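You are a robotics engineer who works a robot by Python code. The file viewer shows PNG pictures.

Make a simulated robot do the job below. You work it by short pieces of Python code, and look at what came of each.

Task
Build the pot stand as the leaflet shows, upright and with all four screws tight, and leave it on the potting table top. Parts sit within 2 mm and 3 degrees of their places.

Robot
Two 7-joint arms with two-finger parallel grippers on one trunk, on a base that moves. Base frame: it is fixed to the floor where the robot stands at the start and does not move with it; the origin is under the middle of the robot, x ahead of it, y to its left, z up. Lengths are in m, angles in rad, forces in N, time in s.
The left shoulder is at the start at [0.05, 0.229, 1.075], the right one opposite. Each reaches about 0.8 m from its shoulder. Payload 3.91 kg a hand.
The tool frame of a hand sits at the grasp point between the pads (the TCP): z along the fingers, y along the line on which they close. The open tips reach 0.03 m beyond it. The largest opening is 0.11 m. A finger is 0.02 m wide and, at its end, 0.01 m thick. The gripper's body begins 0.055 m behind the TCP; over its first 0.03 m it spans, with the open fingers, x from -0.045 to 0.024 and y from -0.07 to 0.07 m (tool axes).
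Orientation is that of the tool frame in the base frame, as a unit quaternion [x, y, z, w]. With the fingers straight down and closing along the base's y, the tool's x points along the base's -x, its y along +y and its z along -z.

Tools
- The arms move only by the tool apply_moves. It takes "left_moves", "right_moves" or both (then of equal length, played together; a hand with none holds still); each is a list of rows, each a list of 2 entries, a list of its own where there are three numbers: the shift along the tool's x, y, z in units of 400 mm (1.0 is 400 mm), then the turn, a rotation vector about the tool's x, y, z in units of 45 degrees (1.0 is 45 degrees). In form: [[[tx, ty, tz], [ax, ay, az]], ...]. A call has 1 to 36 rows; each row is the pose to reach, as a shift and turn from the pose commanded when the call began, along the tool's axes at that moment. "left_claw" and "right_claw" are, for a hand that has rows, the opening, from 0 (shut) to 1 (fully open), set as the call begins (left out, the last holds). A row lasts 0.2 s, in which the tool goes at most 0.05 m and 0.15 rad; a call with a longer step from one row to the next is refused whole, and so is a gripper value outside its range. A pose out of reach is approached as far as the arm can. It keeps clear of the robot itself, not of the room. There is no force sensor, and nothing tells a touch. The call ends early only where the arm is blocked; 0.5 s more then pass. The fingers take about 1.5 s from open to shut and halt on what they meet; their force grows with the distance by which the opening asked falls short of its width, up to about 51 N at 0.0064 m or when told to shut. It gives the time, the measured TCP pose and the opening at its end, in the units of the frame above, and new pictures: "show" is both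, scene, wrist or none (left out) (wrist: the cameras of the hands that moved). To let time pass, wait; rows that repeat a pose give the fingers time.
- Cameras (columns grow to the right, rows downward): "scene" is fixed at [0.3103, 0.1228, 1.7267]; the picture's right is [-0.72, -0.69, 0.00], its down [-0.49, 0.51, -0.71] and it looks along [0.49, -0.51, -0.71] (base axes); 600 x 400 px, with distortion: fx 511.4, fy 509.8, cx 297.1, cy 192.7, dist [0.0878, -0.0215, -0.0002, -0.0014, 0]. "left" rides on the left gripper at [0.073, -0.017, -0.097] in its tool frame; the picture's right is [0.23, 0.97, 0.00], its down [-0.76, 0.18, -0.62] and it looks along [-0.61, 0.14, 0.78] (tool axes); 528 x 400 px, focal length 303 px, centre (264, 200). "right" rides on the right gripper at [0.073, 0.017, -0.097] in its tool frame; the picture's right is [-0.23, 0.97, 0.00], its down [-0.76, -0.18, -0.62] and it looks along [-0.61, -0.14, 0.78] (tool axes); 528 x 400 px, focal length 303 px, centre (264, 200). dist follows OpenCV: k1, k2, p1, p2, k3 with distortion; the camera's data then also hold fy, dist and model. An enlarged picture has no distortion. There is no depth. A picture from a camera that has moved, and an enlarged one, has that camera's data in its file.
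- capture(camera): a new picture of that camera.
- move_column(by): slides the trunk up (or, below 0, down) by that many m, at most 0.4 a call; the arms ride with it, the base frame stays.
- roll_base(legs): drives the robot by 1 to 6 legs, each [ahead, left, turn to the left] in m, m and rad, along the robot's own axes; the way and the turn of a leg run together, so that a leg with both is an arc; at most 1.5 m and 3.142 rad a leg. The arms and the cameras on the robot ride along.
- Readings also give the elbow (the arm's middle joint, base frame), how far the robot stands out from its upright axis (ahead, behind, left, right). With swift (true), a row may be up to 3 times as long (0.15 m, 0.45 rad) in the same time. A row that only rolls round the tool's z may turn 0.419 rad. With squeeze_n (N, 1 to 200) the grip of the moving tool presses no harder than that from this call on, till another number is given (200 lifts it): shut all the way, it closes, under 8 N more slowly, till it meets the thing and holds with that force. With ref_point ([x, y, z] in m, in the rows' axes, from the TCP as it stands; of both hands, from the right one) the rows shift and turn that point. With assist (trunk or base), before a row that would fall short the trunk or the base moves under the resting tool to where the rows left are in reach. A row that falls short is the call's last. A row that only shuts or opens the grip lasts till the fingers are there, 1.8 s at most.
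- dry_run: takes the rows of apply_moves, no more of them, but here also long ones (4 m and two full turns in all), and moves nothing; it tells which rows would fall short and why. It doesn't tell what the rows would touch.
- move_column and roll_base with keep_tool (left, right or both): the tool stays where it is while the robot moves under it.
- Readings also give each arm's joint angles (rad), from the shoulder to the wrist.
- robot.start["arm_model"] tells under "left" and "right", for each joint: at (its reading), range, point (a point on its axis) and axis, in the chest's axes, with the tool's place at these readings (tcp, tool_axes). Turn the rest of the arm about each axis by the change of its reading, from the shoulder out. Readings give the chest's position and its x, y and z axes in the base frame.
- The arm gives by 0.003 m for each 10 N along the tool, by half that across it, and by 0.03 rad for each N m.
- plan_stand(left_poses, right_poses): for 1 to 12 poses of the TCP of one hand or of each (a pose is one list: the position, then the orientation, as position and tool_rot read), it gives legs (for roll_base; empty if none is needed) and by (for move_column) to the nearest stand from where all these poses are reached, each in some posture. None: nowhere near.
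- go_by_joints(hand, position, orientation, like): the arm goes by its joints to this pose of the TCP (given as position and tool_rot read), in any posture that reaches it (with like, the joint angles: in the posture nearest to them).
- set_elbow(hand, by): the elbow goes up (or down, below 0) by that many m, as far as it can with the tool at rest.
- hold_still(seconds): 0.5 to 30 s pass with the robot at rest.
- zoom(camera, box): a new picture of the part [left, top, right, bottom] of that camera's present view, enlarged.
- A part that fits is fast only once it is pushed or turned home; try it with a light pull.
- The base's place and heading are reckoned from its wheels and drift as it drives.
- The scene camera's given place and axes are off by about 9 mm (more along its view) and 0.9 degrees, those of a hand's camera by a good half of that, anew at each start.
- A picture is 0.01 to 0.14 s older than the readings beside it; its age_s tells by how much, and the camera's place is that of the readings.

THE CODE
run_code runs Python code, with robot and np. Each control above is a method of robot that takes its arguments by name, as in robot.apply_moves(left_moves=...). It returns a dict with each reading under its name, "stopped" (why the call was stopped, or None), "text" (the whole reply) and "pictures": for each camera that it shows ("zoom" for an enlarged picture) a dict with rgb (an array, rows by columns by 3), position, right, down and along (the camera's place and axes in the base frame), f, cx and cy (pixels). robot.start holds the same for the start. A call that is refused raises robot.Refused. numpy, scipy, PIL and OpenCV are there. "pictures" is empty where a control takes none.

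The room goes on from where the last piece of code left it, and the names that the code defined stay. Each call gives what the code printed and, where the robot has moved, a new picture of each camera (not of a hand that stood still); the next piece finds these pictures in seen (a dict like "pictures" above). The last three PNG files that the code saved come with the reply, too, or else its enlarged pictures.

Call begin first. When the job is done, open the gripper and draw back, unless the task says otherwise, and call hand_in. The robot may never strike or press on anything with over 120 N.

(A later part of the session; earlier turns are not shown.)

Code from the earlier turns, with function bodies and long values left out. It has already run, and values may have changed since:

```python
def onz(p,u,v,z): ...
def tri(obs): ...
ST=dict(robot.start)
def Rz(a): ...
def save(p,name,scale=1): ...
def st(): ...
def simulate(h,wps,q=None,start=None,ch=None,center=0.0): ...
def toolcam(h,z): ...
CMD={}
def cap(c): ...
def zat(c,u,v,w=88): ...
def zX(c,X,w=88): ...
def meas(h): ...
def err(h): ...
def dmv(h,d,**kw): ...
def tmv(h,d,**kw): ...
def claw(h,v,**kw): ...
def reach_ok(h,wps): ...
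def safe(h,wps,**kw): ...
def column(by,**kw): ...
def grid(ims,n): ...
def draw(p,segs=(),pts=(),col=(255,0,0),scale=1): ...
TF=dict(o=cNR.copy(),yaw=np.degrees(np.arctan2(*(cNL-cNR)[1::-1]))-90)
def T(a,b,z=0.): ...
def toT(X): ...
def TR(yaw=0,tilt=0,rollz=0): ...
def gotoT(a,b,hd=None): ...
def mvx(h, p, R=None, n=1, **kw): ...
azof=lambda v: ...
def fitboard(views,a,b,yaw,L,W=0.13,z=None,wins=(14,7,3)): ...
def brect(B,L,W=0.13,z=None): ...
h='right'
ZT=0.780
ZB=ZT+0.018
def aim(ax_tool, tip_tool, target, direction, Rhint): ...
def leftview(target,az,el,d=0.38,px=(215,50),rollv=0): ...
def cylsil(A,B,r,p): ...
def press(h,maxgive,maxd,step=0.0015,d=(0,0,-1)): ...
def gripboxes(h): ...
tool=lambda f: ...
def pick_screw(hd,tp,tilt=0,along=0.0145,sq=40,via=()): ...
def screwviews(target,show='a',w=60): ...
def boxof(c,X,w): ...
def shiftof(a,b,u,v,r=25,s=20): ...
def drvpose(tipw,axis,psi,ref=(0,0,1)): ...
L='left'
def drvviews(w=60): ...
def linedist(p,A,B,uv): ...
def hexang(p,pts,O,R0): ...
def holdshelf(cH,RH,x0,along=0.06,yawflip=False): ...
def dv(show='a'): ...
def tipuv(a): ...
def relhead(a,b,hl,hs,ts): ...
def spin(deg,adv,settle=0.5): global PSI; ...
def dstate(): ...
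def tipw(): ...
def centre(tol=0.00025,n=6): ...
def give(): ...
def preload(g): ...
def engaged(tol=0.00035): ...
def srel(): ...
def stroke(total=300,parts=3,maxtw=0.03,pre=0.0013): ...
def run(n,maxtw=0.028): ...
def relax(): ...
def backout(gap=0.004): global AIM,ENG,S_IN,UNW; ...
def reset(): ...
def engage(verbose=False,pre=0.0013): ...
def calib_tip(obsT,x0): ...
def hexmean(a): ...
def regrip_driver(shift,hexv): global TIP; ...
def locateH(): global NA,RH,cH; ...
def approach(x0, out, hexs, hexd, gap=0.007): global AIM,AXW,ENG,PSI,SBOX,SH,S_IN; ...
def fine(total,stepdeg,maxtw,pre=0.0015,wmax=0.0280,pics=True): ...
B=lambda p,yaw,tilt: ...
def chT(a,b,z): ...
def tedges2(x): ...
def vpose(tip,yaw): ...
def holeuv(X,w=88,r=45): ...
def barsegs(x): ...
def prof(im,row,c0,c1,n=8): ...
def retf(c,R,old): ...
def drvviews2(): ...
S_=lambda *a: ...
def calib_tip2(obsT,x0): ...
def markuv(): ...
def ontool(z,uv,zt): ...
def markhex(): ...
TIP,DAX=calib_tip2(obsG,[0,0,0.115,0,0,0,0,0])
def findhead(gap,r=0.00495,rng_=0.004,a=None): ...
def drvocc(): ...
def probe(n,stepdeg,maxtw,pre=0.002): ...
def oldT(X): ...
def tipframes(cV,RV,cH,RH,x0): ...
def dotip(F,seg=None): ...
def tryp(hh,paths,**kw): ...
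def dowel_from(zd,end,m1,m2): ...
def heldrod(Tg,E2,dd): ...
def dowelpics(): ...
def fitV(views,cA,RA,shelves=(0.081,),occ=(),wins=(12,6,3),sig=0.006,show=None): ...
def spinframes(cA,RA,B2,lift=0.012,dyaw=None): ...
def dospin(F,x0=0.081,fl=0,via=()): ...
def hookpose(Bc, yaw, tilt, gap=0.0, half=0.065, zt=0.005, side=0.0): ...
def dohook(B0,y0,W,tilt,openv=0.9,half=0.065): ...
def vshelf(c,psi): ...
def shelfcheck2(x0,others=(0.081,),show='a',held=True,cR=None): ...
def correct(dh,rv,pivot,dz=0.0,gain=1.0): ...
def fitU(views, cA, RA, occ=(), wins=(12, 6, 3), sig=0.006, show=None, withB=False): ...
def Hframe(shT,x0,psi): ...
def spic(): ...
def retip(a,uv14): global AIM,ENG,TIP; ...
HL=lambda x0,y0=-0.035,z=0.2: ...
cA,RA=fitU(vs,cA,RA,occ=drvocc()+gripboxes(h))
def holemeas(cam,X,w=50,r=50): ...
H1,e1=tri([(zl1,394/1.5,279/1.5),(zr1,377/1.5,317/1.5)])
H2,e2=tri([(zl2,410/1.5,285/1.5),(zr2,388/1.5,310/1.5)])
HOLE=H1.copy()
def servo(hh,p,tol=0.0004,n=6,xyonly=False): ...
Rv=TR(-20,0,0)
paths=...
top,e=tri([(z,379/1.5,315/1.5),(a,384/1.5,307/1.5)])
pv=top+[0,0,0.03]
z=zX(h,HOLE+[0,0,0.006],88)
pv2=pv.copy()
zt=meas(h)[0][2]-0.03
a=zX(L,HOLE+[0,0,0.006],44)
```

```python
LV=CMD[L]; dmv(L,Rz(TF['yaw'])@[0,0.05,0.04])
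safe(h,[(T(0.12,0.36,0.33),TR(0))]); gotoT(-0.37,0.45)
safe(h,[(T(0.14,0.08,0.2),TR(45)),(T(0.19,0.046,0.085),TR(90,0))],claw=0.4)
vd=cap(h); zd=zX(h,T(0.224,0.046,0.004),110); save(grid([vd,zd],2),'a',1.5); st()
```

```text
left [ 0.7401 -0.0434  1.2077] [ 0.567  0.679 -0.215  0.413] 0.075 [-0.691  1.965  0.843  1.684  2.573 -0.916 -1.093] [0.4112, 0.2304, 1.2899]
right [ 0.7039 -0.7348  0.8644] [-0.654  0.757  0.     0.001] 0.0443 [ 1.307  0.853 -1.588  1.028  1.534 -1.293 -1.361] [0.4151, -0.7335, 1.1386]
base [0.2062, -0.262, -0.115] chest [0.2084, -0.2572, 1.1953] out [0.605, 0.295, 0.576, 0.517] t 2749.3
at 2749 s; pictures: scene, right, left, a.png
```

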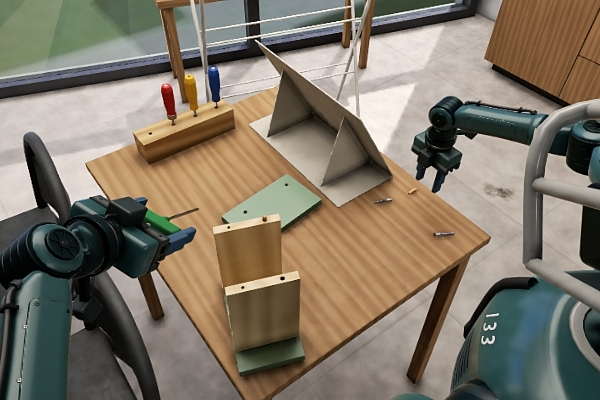

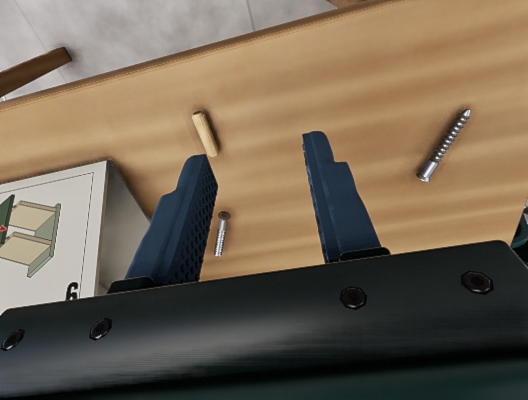

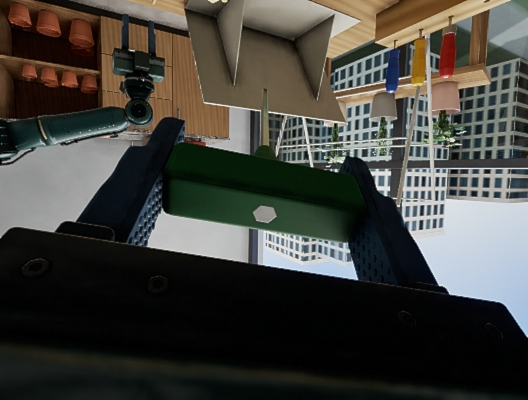

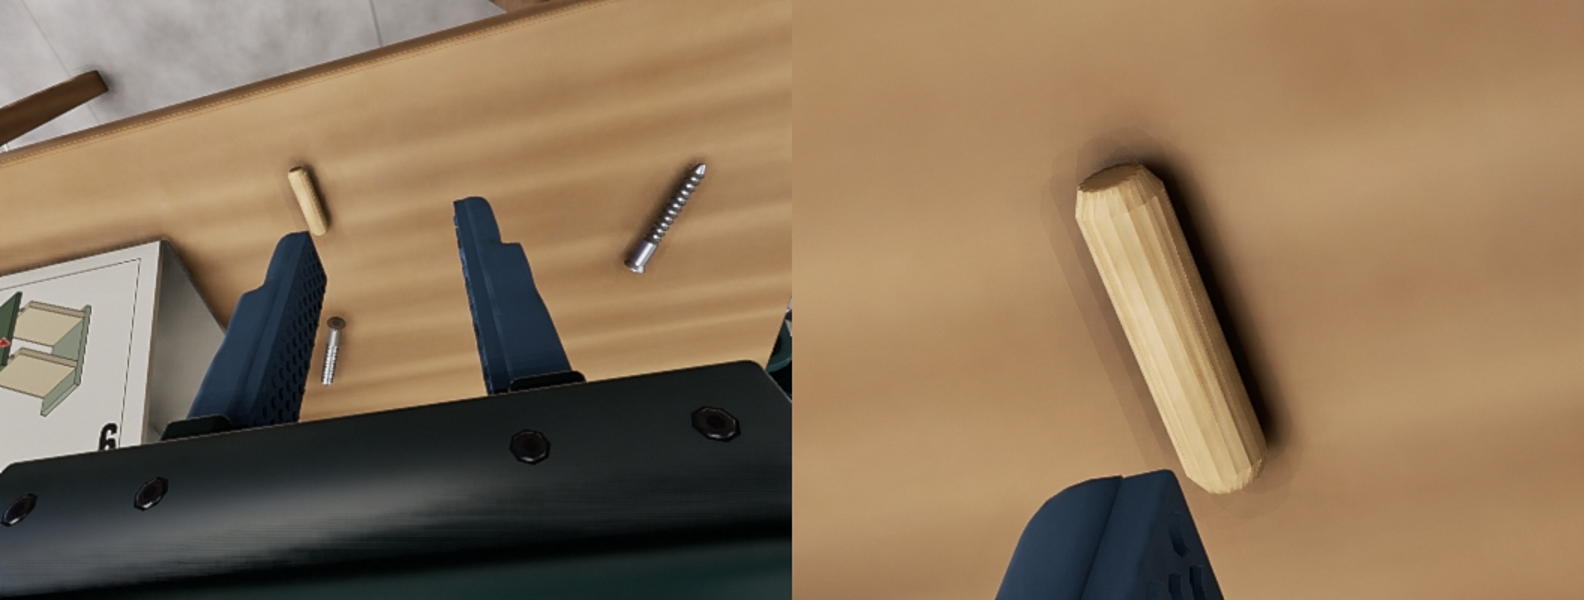

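```python
E1,dd=dowel_from(zd,(320/1.5,178/1.5),(328.5/1.5,201.5/1.5),(434.5/1.5,461/1.5)); print(toT(E1),azof(dd)-TF['yaw'])
dax,dhd=pick_screw(E1,E1+dd*0.03,along=0.0075); print(dax,dhd)
dax=np.array([-1.,0,0]); dtip=dhd+dax*0.03
z=zat(h,258,165,110); tc=toolcam(h,z); save(draw(tc,cylsil(dhd,dtip,0.004,tc),[dhd,dtip],scale=1.5),'a')
safe(h,[(T(0.16,0.05,0.15),TR(80))])
tryp(h,[[(T(0.12,0.12,0.2),TR(60,25,s*50)),(T(0.06,0.2,0.28),TR(65,60,s*120)),(T(0.04,0.28,0.30),TR(70,85,180))] for s in(1,-1)])
st()
```

```text
[0.2268 0.034  0.004 ] 91.60312316842501
touch [-0.3, -0.7, 0.1, -0.1, 0.6, 1.7] at [ 0.7379 -0.7425  0.8096]
tip z 0.7796 xy err [-1.3854  1.1148]
width 0.0061 0.0061
[-1.      0.     -0.0039] [0.0084 0.     0.0257]
path 0
left [ 0.7405 -0.0426  1.2086] [ 0.567  0.68  -0.215  0.413] 0.075 [-0.695  1.963  0.841  1.688  2.571 -0.911 -1.096] [0.41, 0.2329, 1.2884]
right [ 0.5885 -0.4824  1.0815] [ 0.633  0.381  0.579 -0.345] 0.0061 [ 0.435  1.379 -0.698  2.145  2.88  -0.497  1.489] [0.2412, -0.7921, 1.1363]
base [0.2062, -0.262, -0.115] chest [0.2073, -0.2575, 1.1966] out [0.561, 0.295, 0.577, 0.598] t 2772.3
at 2772 s; pictures: scene, right, a.png
```

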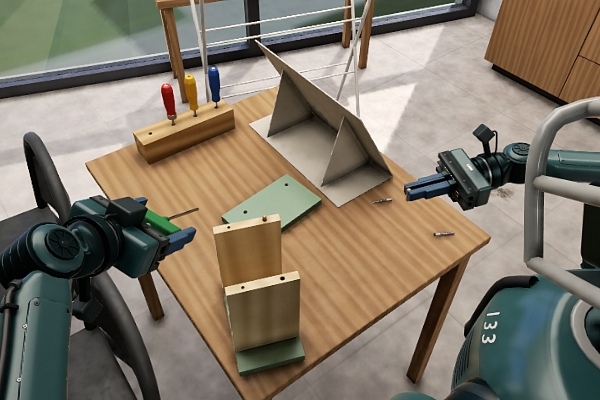

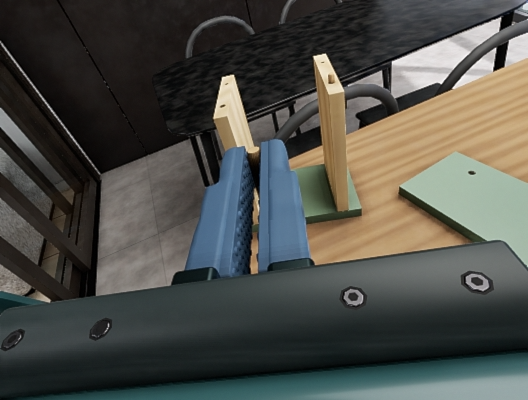

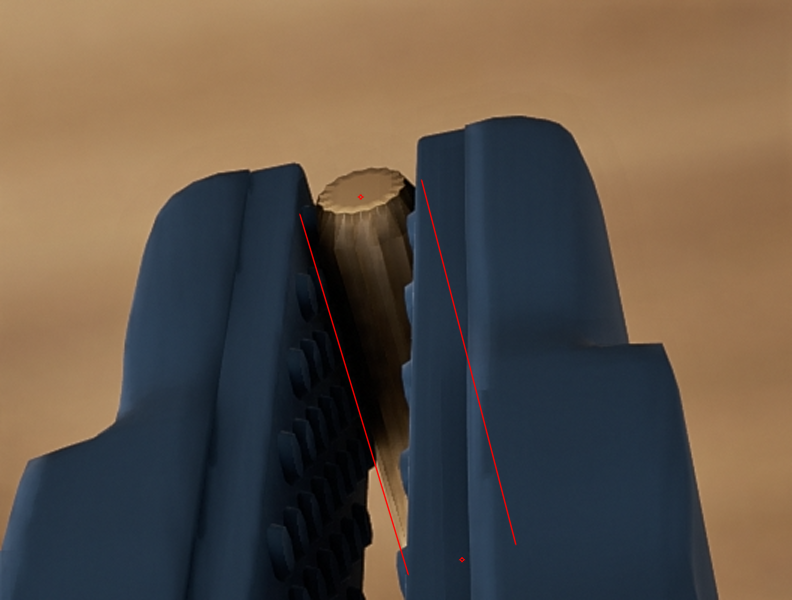

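```python
gotoT(-0.46,0.59)
p,R=leftview(HL(-0.059),-70,20,0.44); w2=[(p,R)]; print(toT(p),toT(p+R@TIP),reach_ok(L,w2)); safe(L,w2)
safe(h,[(T(0.07,0.42,0.30),TR(70,88,180))])
zl2=zX(L,H2,50); zr2=zX(h,H2,50)
save(grid([draw(u,pts=[H2],scale=1.5) for u in(zl2,zr2)],2),'a'); st()
```

```text
[-0.0087  0.8446  0.3793] [0.0376 0.7598 0.3155] (True, 'every row is in reach')
left [0.6199 0.0832 1.1577] [ 0.572  0.664 -0.233  0.422] 0.075 [-0.686  1.829  0.775  1.963  2.464 -0.749 -1.051] [0.3212, 0.4078, 1.2594]
right [ 0.637  -0.348   1.0823] [ 0.618  0.37   0.596 -0.355] 0.0061 [ 0.661  0.969 -0.66   1.667  2.492 -0.77   1.796] [0.258, -0.5929, 1.0588]
base [0.1381, -0.1007, -0.116] chest [0.1399, -0.0996, 1.1964] out [0.556, 0.295, 0.593, 0.549] t 2778.1
at 2778 s; pictures: scene, right, left, a.png
```

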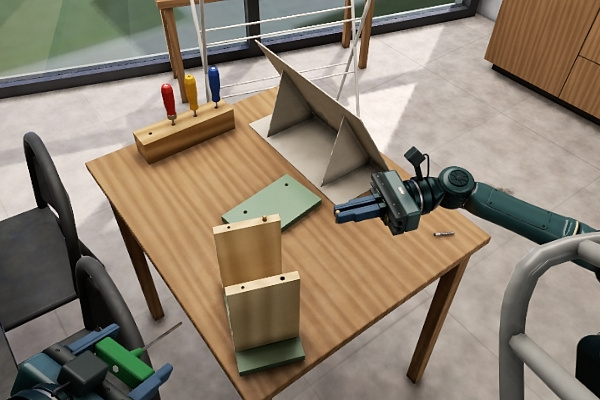

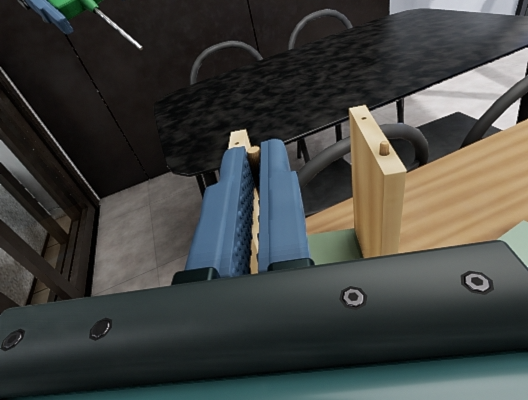

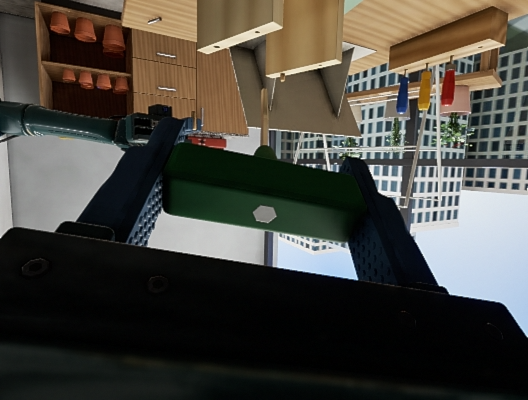

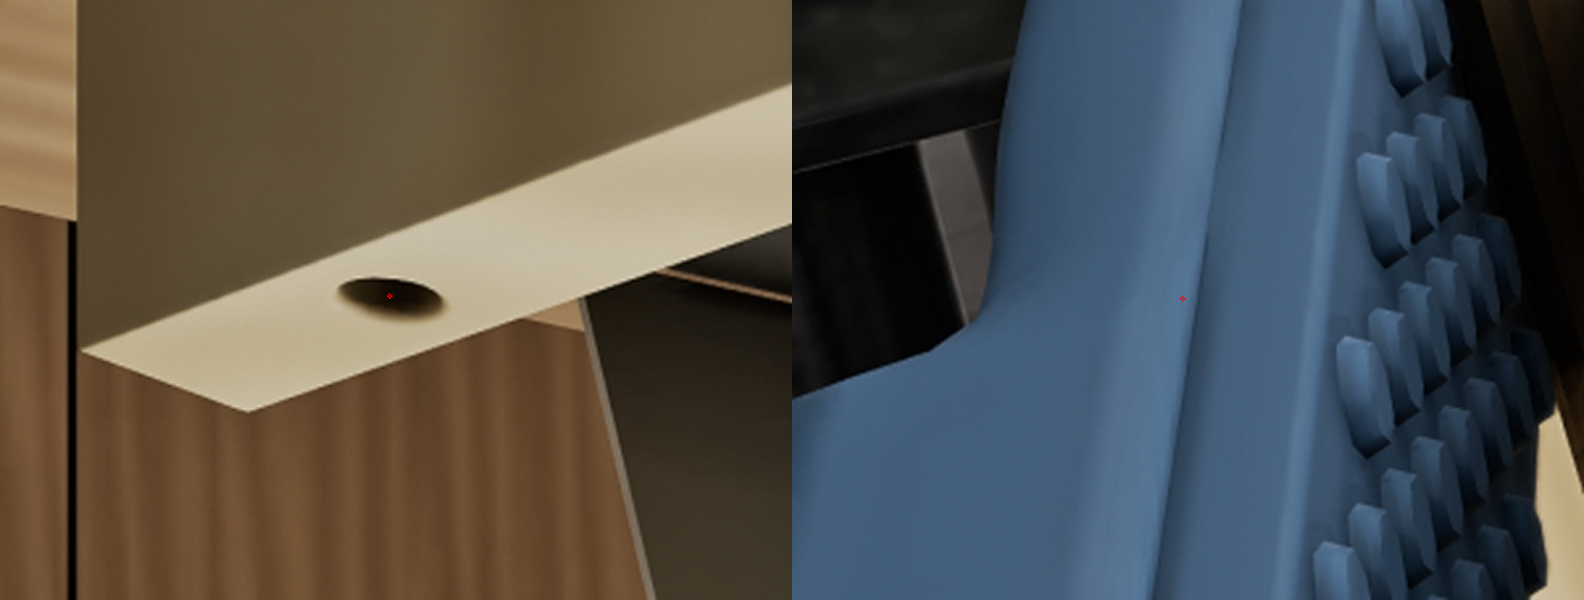

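```python
safe(h,[(T(0.085,0.44,0.28),TR(66,88,180))]); zr2=zX(h,H2,50)
save(draw(zr2,pts=[H2],scale=1.5),'a')
```

```text
at 2779 s; pictures: scene, right, a.png
```

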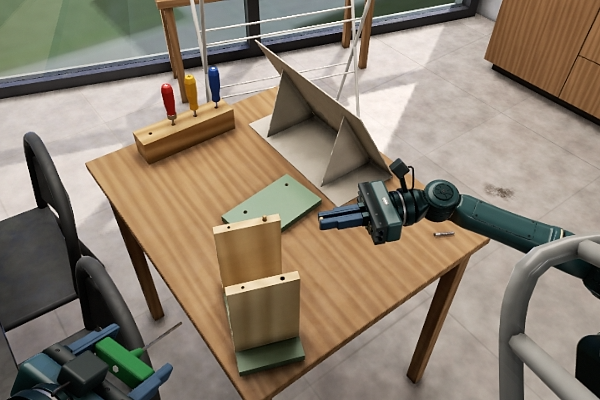

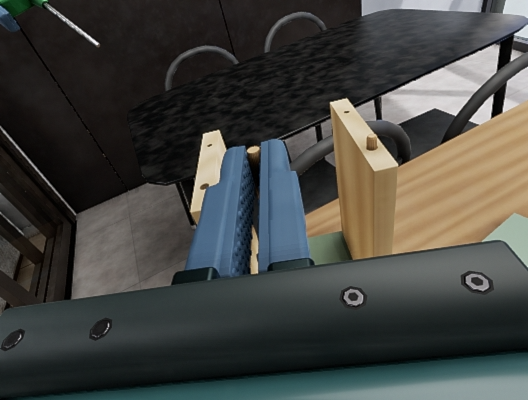

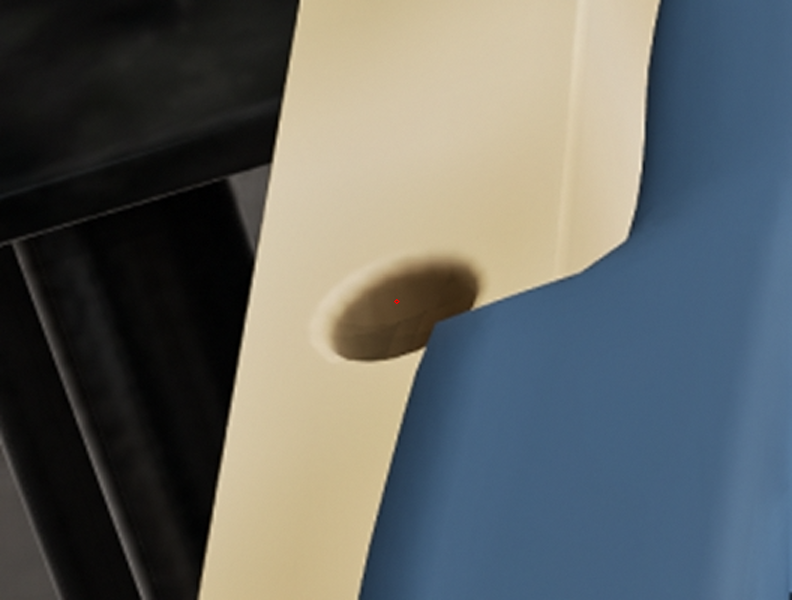

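```python
HOLE,e=tri([(zl2,391/1.5,300/1.5),(zr2,401/1.5,305/1.5)]); print((HOLE-H2)*1000,e); HOLE=(HOLE+H2)/2
pD,RD=aim(dax,dtip,HOLE+[0,0,0.002],[0,0,-1],TR(68,90,180))
w=[(pD+[0,0,0.04],RD),(pD-[0,0,0.012],RD)]; print(reach_ok(h,w),simulate(h,w))
safe(h,w[:1]); mvx(h,pD+[0,0,0.01],RD,step=0.015); dmv(h,[0,0,-0.009],step=0.005); print(servo(h,pD))
a,b=dowelpics()
```

```text
[ 0.1624 -0.6003  0.0662] [0.00013249960294423803, 0.0001324996029443909]
(True, 'every row is in reach') (array([ 0.5954,  0.6944, -0.807 ,  1.6773,  2.3196, -0.4949,  1.7244]), np.float64(5.5842440089061126e-08), np.float64(0.4753375524793113))
[0.1 0.3 0.1]
at 2788 s; pictures: scene, right, a.png
```

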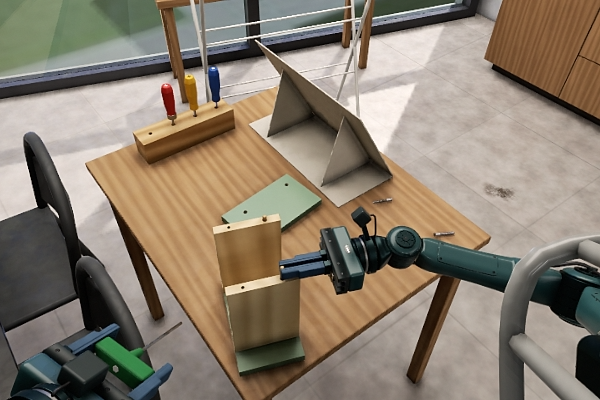

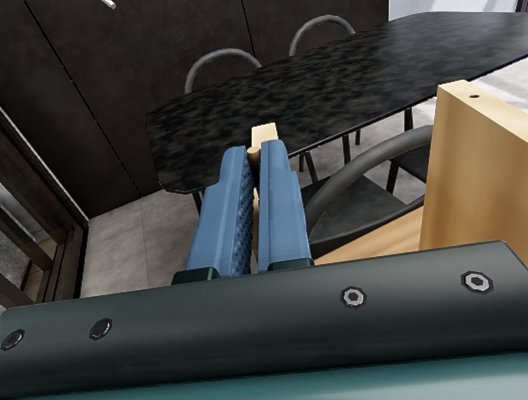

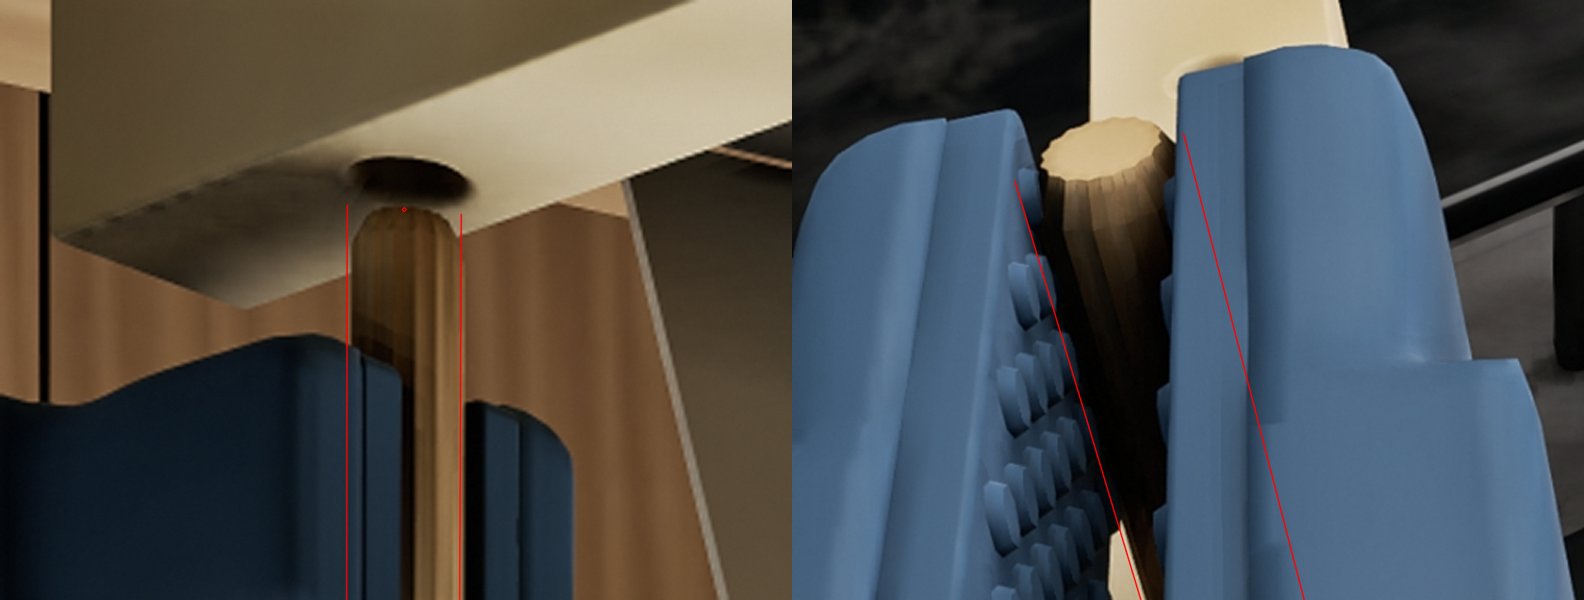

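```python
log=press(h,0.003,0.010,step=0.001); print(err(h),ST['right_grip_width']); pm,Rm=meas(h); dep=(HOLE-(pm+Rm@dtip))[2]; print('depth',dep)
if dep<0.0025 or ST['right_grip_width']<0.005:
    a,b=dowelpics(); raise RuntimeError('check')
dmv(h,[0,0,0.0025]); claw(h,0.10); claw(h,0.22); tmv(h,[0,0,-0.05],step=0.01); dmv(h,[0,0,0.03])
top=HOLE+[0,0,0.026]; Rv=TR(-20,0,0); pv=top+[0,0,0.03]
paths=[[(T(0.04,0.46,0.33),TR(45,55,s*130)),(T(0.05,0.5,0.35),TR(15,25,s*60)),(pv+[0,0,0.05],Rv)] for s in(1,-1)]
tryp(h,paths,claw=0,squeeze_n=200)
mvx(h,pv+[0,0,0.04],Rv); z=zX(h,top,88); a=zX(L,top-[0,0,0.01],50)
save(grid([draw(u,pts=[top,HOLE],scale=1.5) for u in(z,a)],2),'a'); st()
```

```text
travel,give [(1.1, -0.1), (0.8, 1.2), (2.3, 0.7), (3.1, 0.9), (4.5, 0.5), (5.8, 0.2), (6.3, 0.7), (7.1, 0.9), (7.3, 1.7), (9.2, 0.8)]
(array([-0.6363, -0.1926,  0.5368]), array([ 3.4219, -2.054 , -0.057 ])) 0.0061
depth 0.007078037994626474
path 0
left [0.62   0.0832 1.1577] [ 0.572  0.664 -0.233  0.422] 0.075 [-0.693  1.829  0.773  1.967  2.464 -0.744 -1.058] [0.3179, 0.4103, 1.2604]
right [ 0.6621 -0.2069  1.0934] [0.244 0.97  0.001 0.   ] 0.0003 [ 1.655  0.236 -1.424  1.225  1.593 -1.752  1.375] [0.4586, -0.4237, 1.2278]
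base [0.1381, -0.1007, -0.116] chest [0.1393, -0.0992, 1.1993] out [0.579, 0.295, 0.593, 0.348] t 2811.5
at 2811 s; pictures: scene, right, a.png
```

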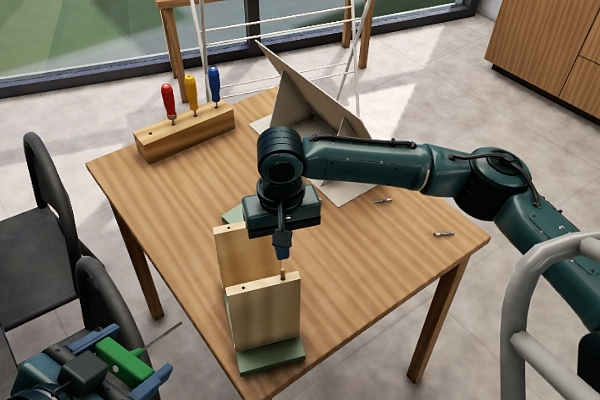

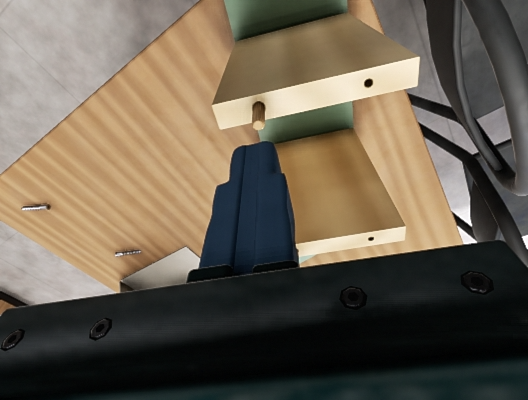

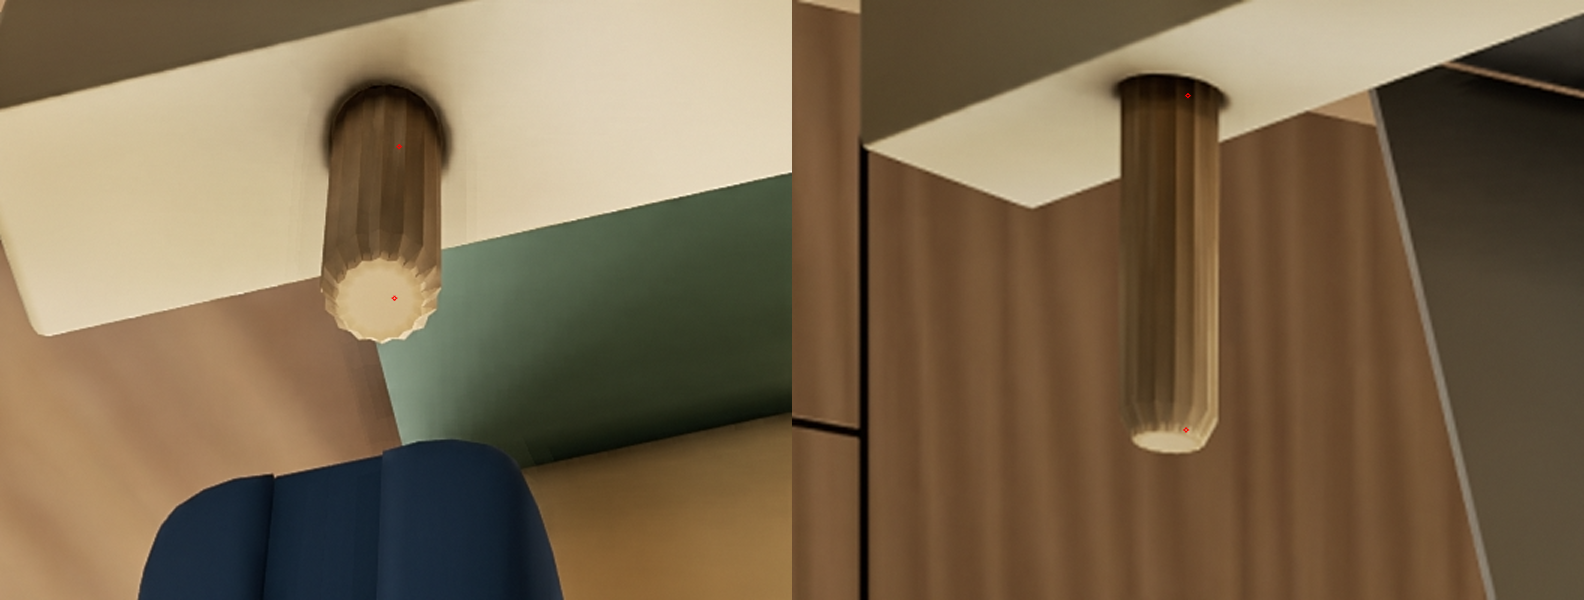

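```python
top,e=tri([(z,381/1.5,300/1.5),(a,375/1.5,442/1.5)]); base,e2=tri([(z,386/1.5,140/1.5),(a,379/1.5,96/1.5)]); print(top-base,base-HOLE,e,e2); HOLE=base; pv=top+[0,0,0.03]
mvx(h,pv+[0,0,0.003],Rv,step=0.015); print(meas(h)[0]-pv)
def pressto(hh,ztip,maxgive,step=0.002):
    log=[]
    for i in range(40):
        zt=meas(hh)[0][2]-0.03; g=err(hh)[0][2]/1000; log.append((round(float(zt-ztip)*1000,1),round(float(g*1000),1)))
        if zt<=ztip or g>maxgive: break
        r=dmv(hh,[0,0,-(step if zt-ztip>0.002 else 0.001)])
        if r.get('stopped'): break
    print('left,give',log)
pressto(h,HOLE[2]+0.0118,0.025)
dmv(h,[0,0,0.07],step=0.01); a=zX(L,HOLE+[0,0,0.006],44)
save(draw(a,cylsil(HOLE,HOLE+[0,0,0.012],0.004,a),[HOLE+[0,0,0.012],HOLE],scale=1.5),'a')
```

```text
[-0.    -0.     0.027] [-0.0011 -0.0004  0.0002] [0.0003154626324036741, 0.00031546263240376843] [0.00013796123616700352, 0.00013796123616707456]
[ 0.0009 -0.0001  0.0034]
left,give [(18.6, 0.8), (17.1, 1.3), (15.1, 1.3), (14.1, 2.3), (13.6, 3.8), (12.6, 4.8), (11.3, 5.5), (10.9, 7.1), (10.4, 8.6), (8.1, 8.3), (8.6, 10.8), (7.3, 11.5), (6.4, 12.6), (5.6, 13.8), (5.5, 15.7), (4.0, 16.2), (3.7, 17.9), (2.5, 18.7), (1.6, 19.8), (1.1, 20.3), (1.3, 21.5), (1.0, 22.2), (0.4, 22.6), (-0.5, 22.7)]
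at 2838 s; pictures: scene, right, a.png
```

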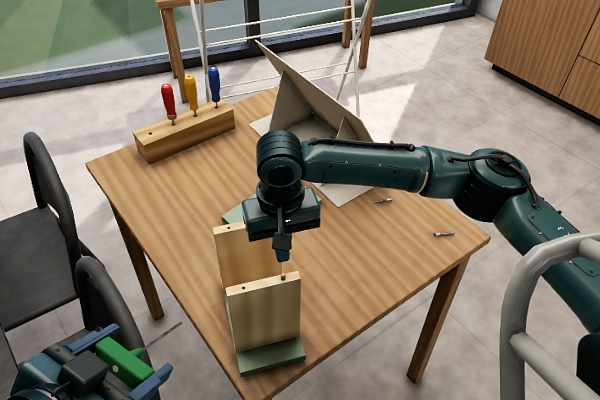

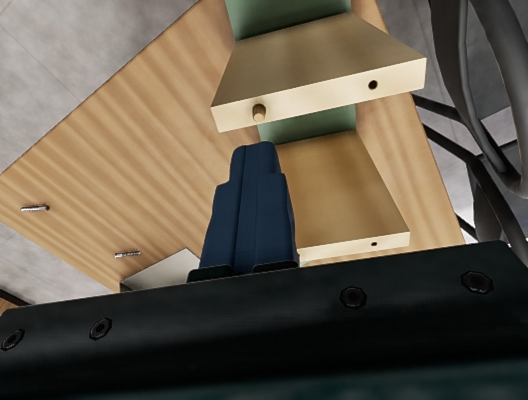

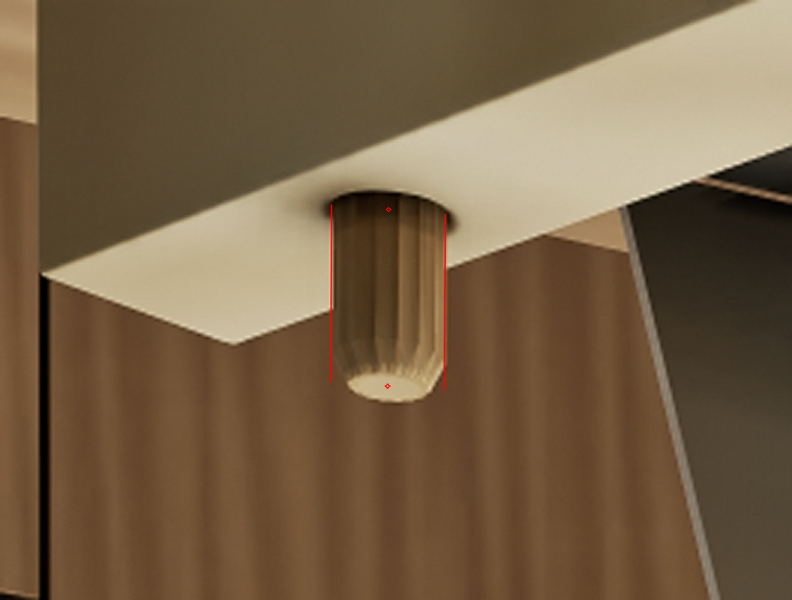

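```python
DWT=[toT(H1),toT(HOLE)]
safe(L,[B([0.38,0.38,1.19],-30,35)])
safe(h,[(T(0.04,0.38,0.33),TR(0,5))],claw=1.0); gotoT(-0.29,0.60); column(-0.055)
safe(h,[(T(0.22,0.36,0.19),TR(5,15))]); vb=cap(h)
BB=fitboard([vb],0.374,0.378,-82.5,0.22,wins=(10,5,3)); print(BB)
save(draw(vb,brect(BB,0.22),scale=2),'a'); st()
for tl in(30,35,40):
    p0,R0=hookpose(BB,BB[2]+90,tl,0.008); print(tl,reach_ok(h,[(p0+[0,0,0.04],R0),(p0,R0)]),simulate(h,[(p0,R0)]))
```

```text
fit n 70 med 0.07 inl 0.87
[  0.3798   0.3705 -81.546 ]
left [0.725  0.2167 1.135 ] [ 0.3    0.905 -0.094  0.285] 0.075 [-0.25   1.452  0.86   2.084  1.791 -1.543 -0.009] [0.4236, 0.4138, 1.121]
right [ 0.7788 -0.4278  0.9694] [ 0.027  0.991 -0.002  0.129] 0.1101 [ 1.484  0.953 -1.435  1.812  1.354 -1.459  0.792] [0.4953, -0.6117, 1.132]
base [0.3056, -0.1113, -0.12] chest [0.3063, -0.1151, 1.1468] out [0.535, 0.295, 0.6, 0.536] t 2848.7
30 (False, 'right hand would fall short: row 2 (row 2: the arm is stretched; short by 0.016 m and 0.0 rad; the last pose is in reach with the trunk moved by -0.05 m; with assist the robot looks for a place from which the rows are in reach)') (array([ 1.2668,  0.1647, -1.3938,  0.2691,  1.381 , -0.7939, -0.0255]), np.float64(0.009745530619472838), np.float64(0.23420664611190134))
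35 (True, 'every row is in reach') (array([ 1.2413,  0.2282, -1.3872,  0.3902,  1.314 , -0.7046,  0.0585]), np.float64(5.196635725166466e-07), np.float64(0.3553125936719971))
40 (True, 'every row is in reach') (array([ 1.2118,  0.3224, -1.4273,  0.574 ,  1.211 , -0.6121,  0.2256]), np.float64(1.7202669279844823e-07), np.float64(0.539133024271823))
at 2849 s; pictures: scene, right, left, a.png
```

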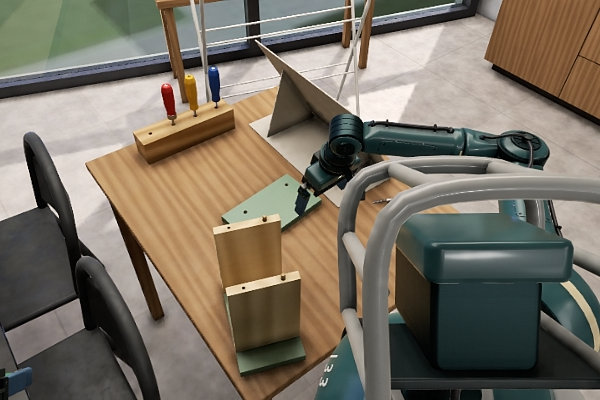

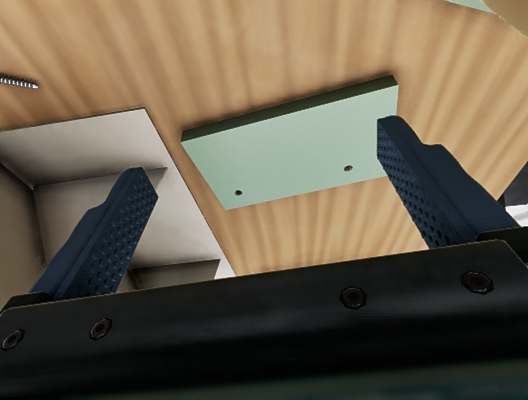

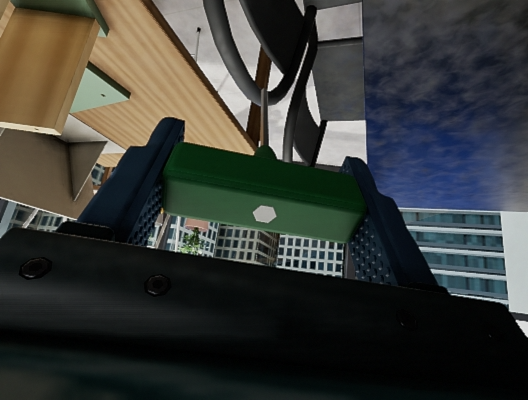

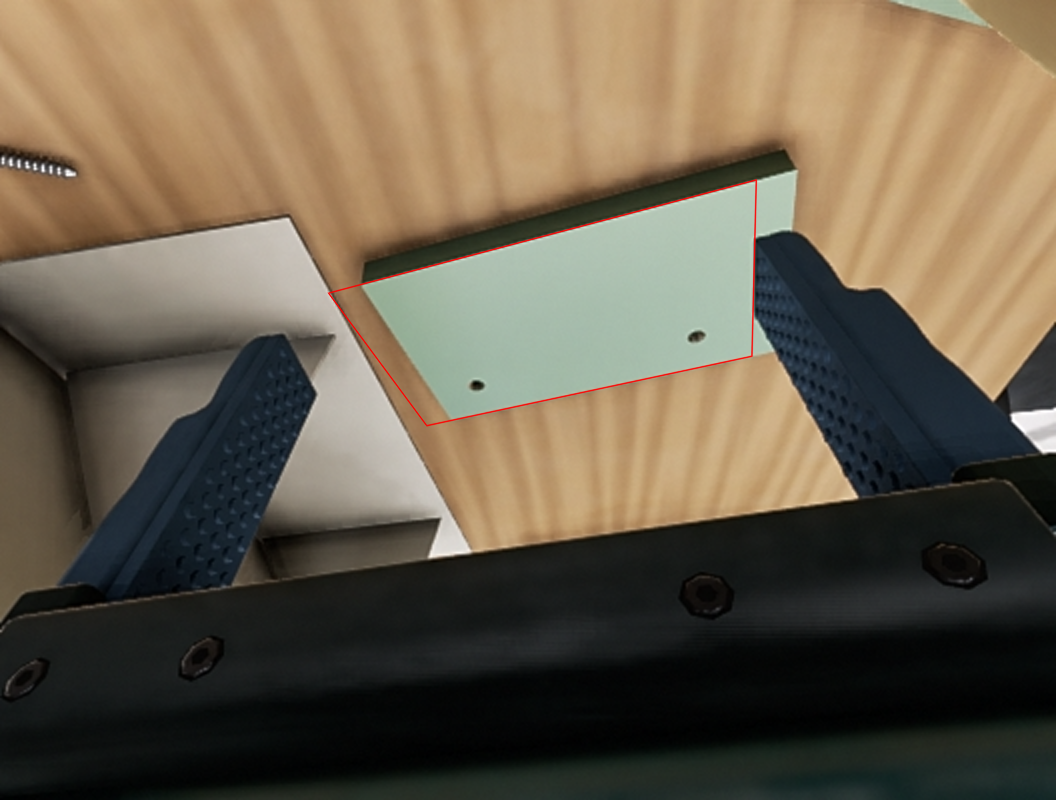

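```python
P=[toT(onz(vb,u/2,v/2,ZB)) for u,v in((362,286),(797,170),(449,420))]; c=(P[1]+P[2])/2
BB=fitboard([vb],c[0],c[1],azof(P[0]-P[1]),0.22,wins=(4,2.5)); print(BB)
print('leaflet base',[np.round(toT(onz(vb,u/2,v/2,ZT+0.002)),4) for u,v in((290,216),(471,551))])
safe(h,[(T(0.17,0.37,0.22),TR(5,-5))]); v2=cap(h)
cA,RA=fitU([v2],cA,RA,occ=gripboxes(h),wins=(24,12,6,3),sig=0.015,show='b')
print('A corners',[np.round(toT(cA+RA@[sx*0.11,sy*0.065,0]),3) for sx in(1,-1) for sy in(-1,1)])
print('B corners',[np.round(toT(s[0]),3) for s in brect(BB,0.22)]); BB2=fitboard([v2],*BB,0.22,wins=(4,2.5)); print(BB2)
```

```text
fit n 83 med 0.03 inl 0.96
[  0.3771   0.3886 -81.6015]
leaflet base [array([0.294 , 0.2455, 0.002 ]), array([0.7138, 0.2518, 0.002 ])]
fitU n 132 med 0.3 inl 0.98 moved [-2.9  0.1  0. ] 0.96 dz -0.0 at [0.1377 0.5749 0.018 ]
A corners [array([0.22 , 0.477, 0.018]), array([0.263, 0.6  , 0.018]), array([0.012, 0.55 , 0.018]), array([0.055, 0.672, 0.018])]
B corners [array([0.297, 0.488, 0.018]), array([0.329, 0.27 , 0.018]), array([0.457, 0.289, 0.018]), array([0.425, 0.507, 0.018])]
fit n 67 med 0.18 inl 0.99
[  0.3757   0.3879 -81.6292]
at 2850 s; pictures: scene, right, b.png
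```

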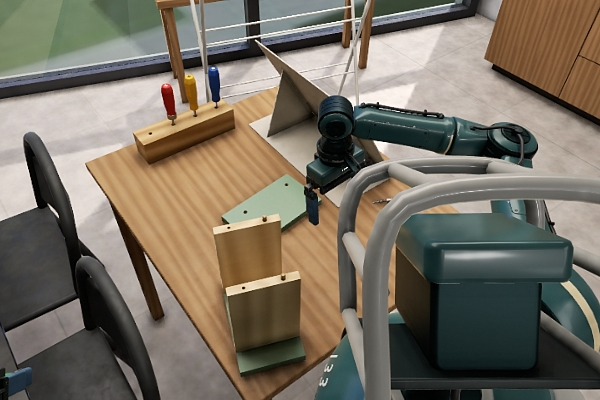

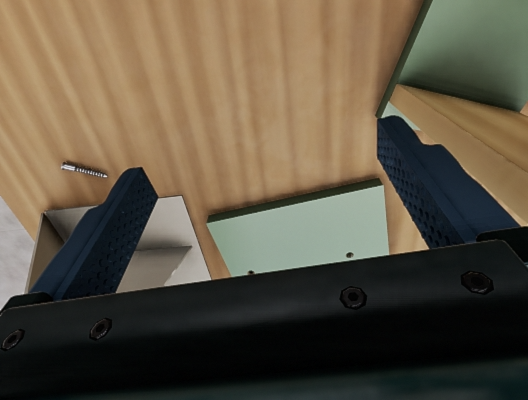

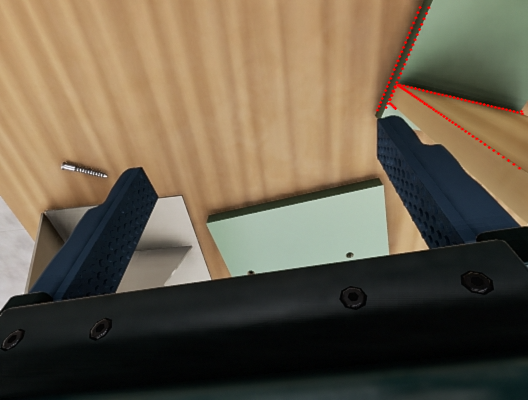

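```python
BB=(BB+BB2)/2; yb=BB[2]+90; n_=(Rz(yb)@[1,0,0])[:2]; s_=(Rz(yb)@[0,1,0])[:2]; c0_=BB[:2]
w1=c0_-0.012*n_; w2=c0_-0.055*n_-0.009*s_
dohook(BB,yb,[(*w1,yb,37),(*w2,yb,34)],37)
safe(h,[(T(0.19,0.37,0.22),TR(5,0))],claw=1.0); v2=cap(h)
B2=fitboard([v2],*w2,BB[2],0.22,wins=(10,5,2.5)); print(B2,w2,'s',(B2[:2]-c0_)@s_)
save(draw(v2,brect(B2,0.22),scale=2),'a')
```

```text
(array([-1.1268,  0.0494,  0.7095]), array([ 2.4447, -2.6745,  3.9214]))
   (array([ 0.3618, -0.4771,  1.2339]), array([-0.8949, -0.253 ,  0.724 ]))
   (array([-0.8175, -0.9318,  0.2161]), array([-1.4472,  0.0352, -1.7441]))
fit n 96 med 0.08 inl 1.0
[  0.3238   0.3717 -81.724 ] [0.3233 0.3713] s -0.008723447433747583
at 2866 s; pictures: scene, right, a.png
```

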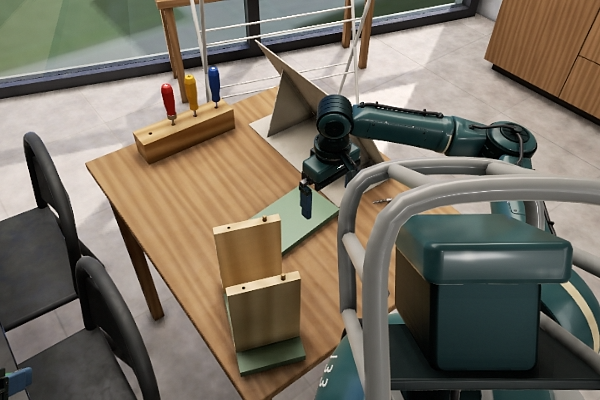

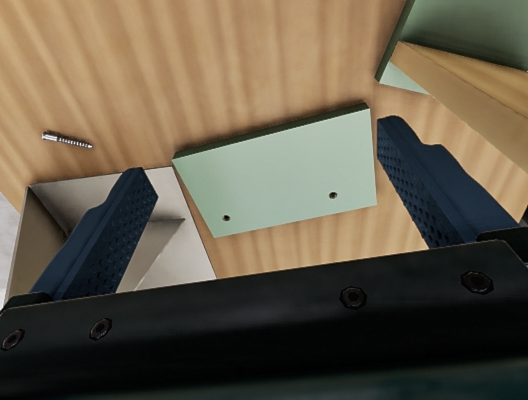

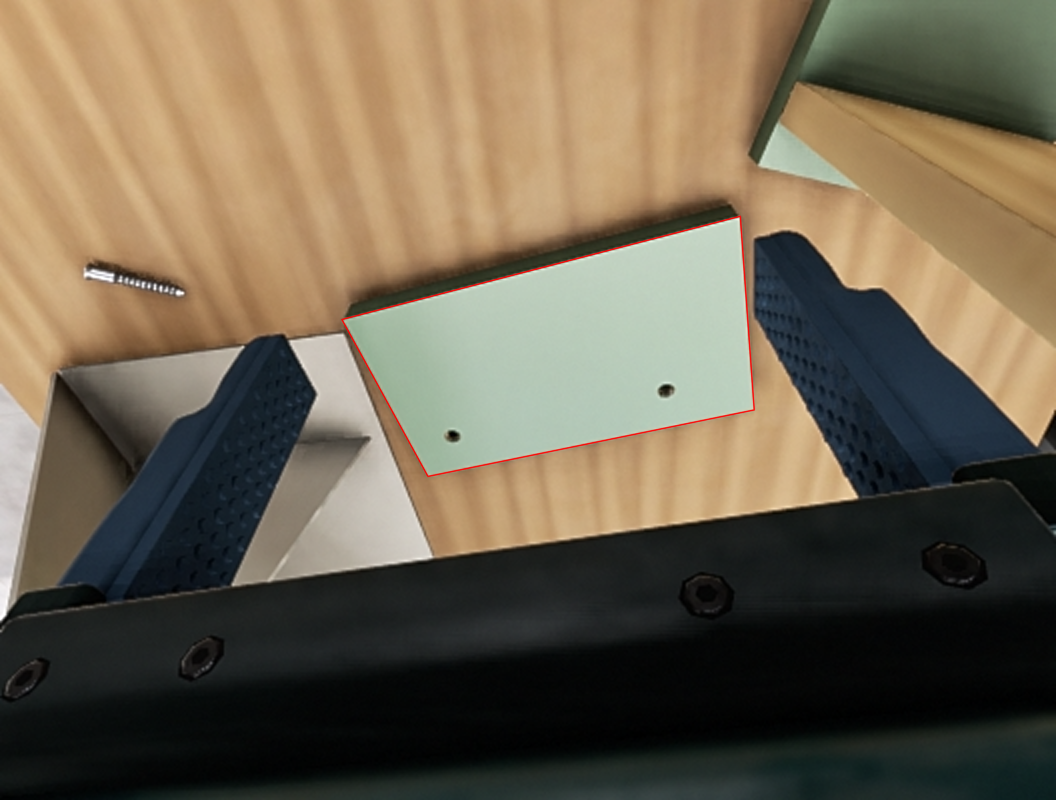

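```python
import inspect
p=cap('scene'); save(draw(p,brect(B2,0.22),scale=2),'a')
print(B2,c0_,n_,s_,yb)
```

```text
[  0.3238   0.3717 -81.724 ] [0.3764 0.3882] [0.9893 0.1458] [-0.1458  0.9893] 8.384644262940725
at 2866 s; pictures: a.png
```

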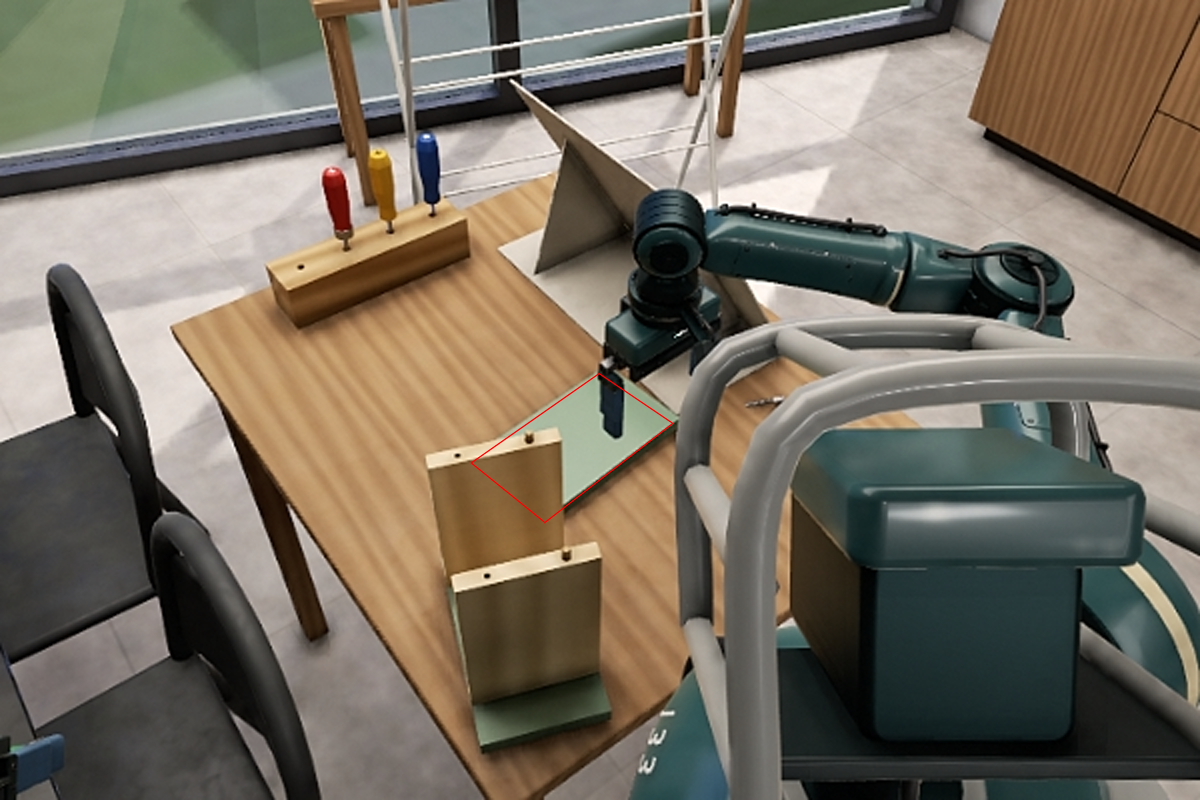

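```python
tgt=c0_-0.22*n_-0.009*s_
print(tgt)
dohook(B2,yb,[(*tgt,yb,25)],32)
p=cap('scene'); B3=np.array([tgt[0],tgt[1],yb-90]); save(draw(p,brect(B3,0.22),scale=2),'a')
```

```text
[0.1601 0.3472]
(array([ 0.0893, -0.7616, -0.6533]), array([ 1.164 , -1.5682,  4.7694]))
   (array([-1.1109, -0.2966, -0.3018]), array([ 1.1836, -0.1521, -2.0634]))
at 2879 s; pictures: scene, right, a.png
```

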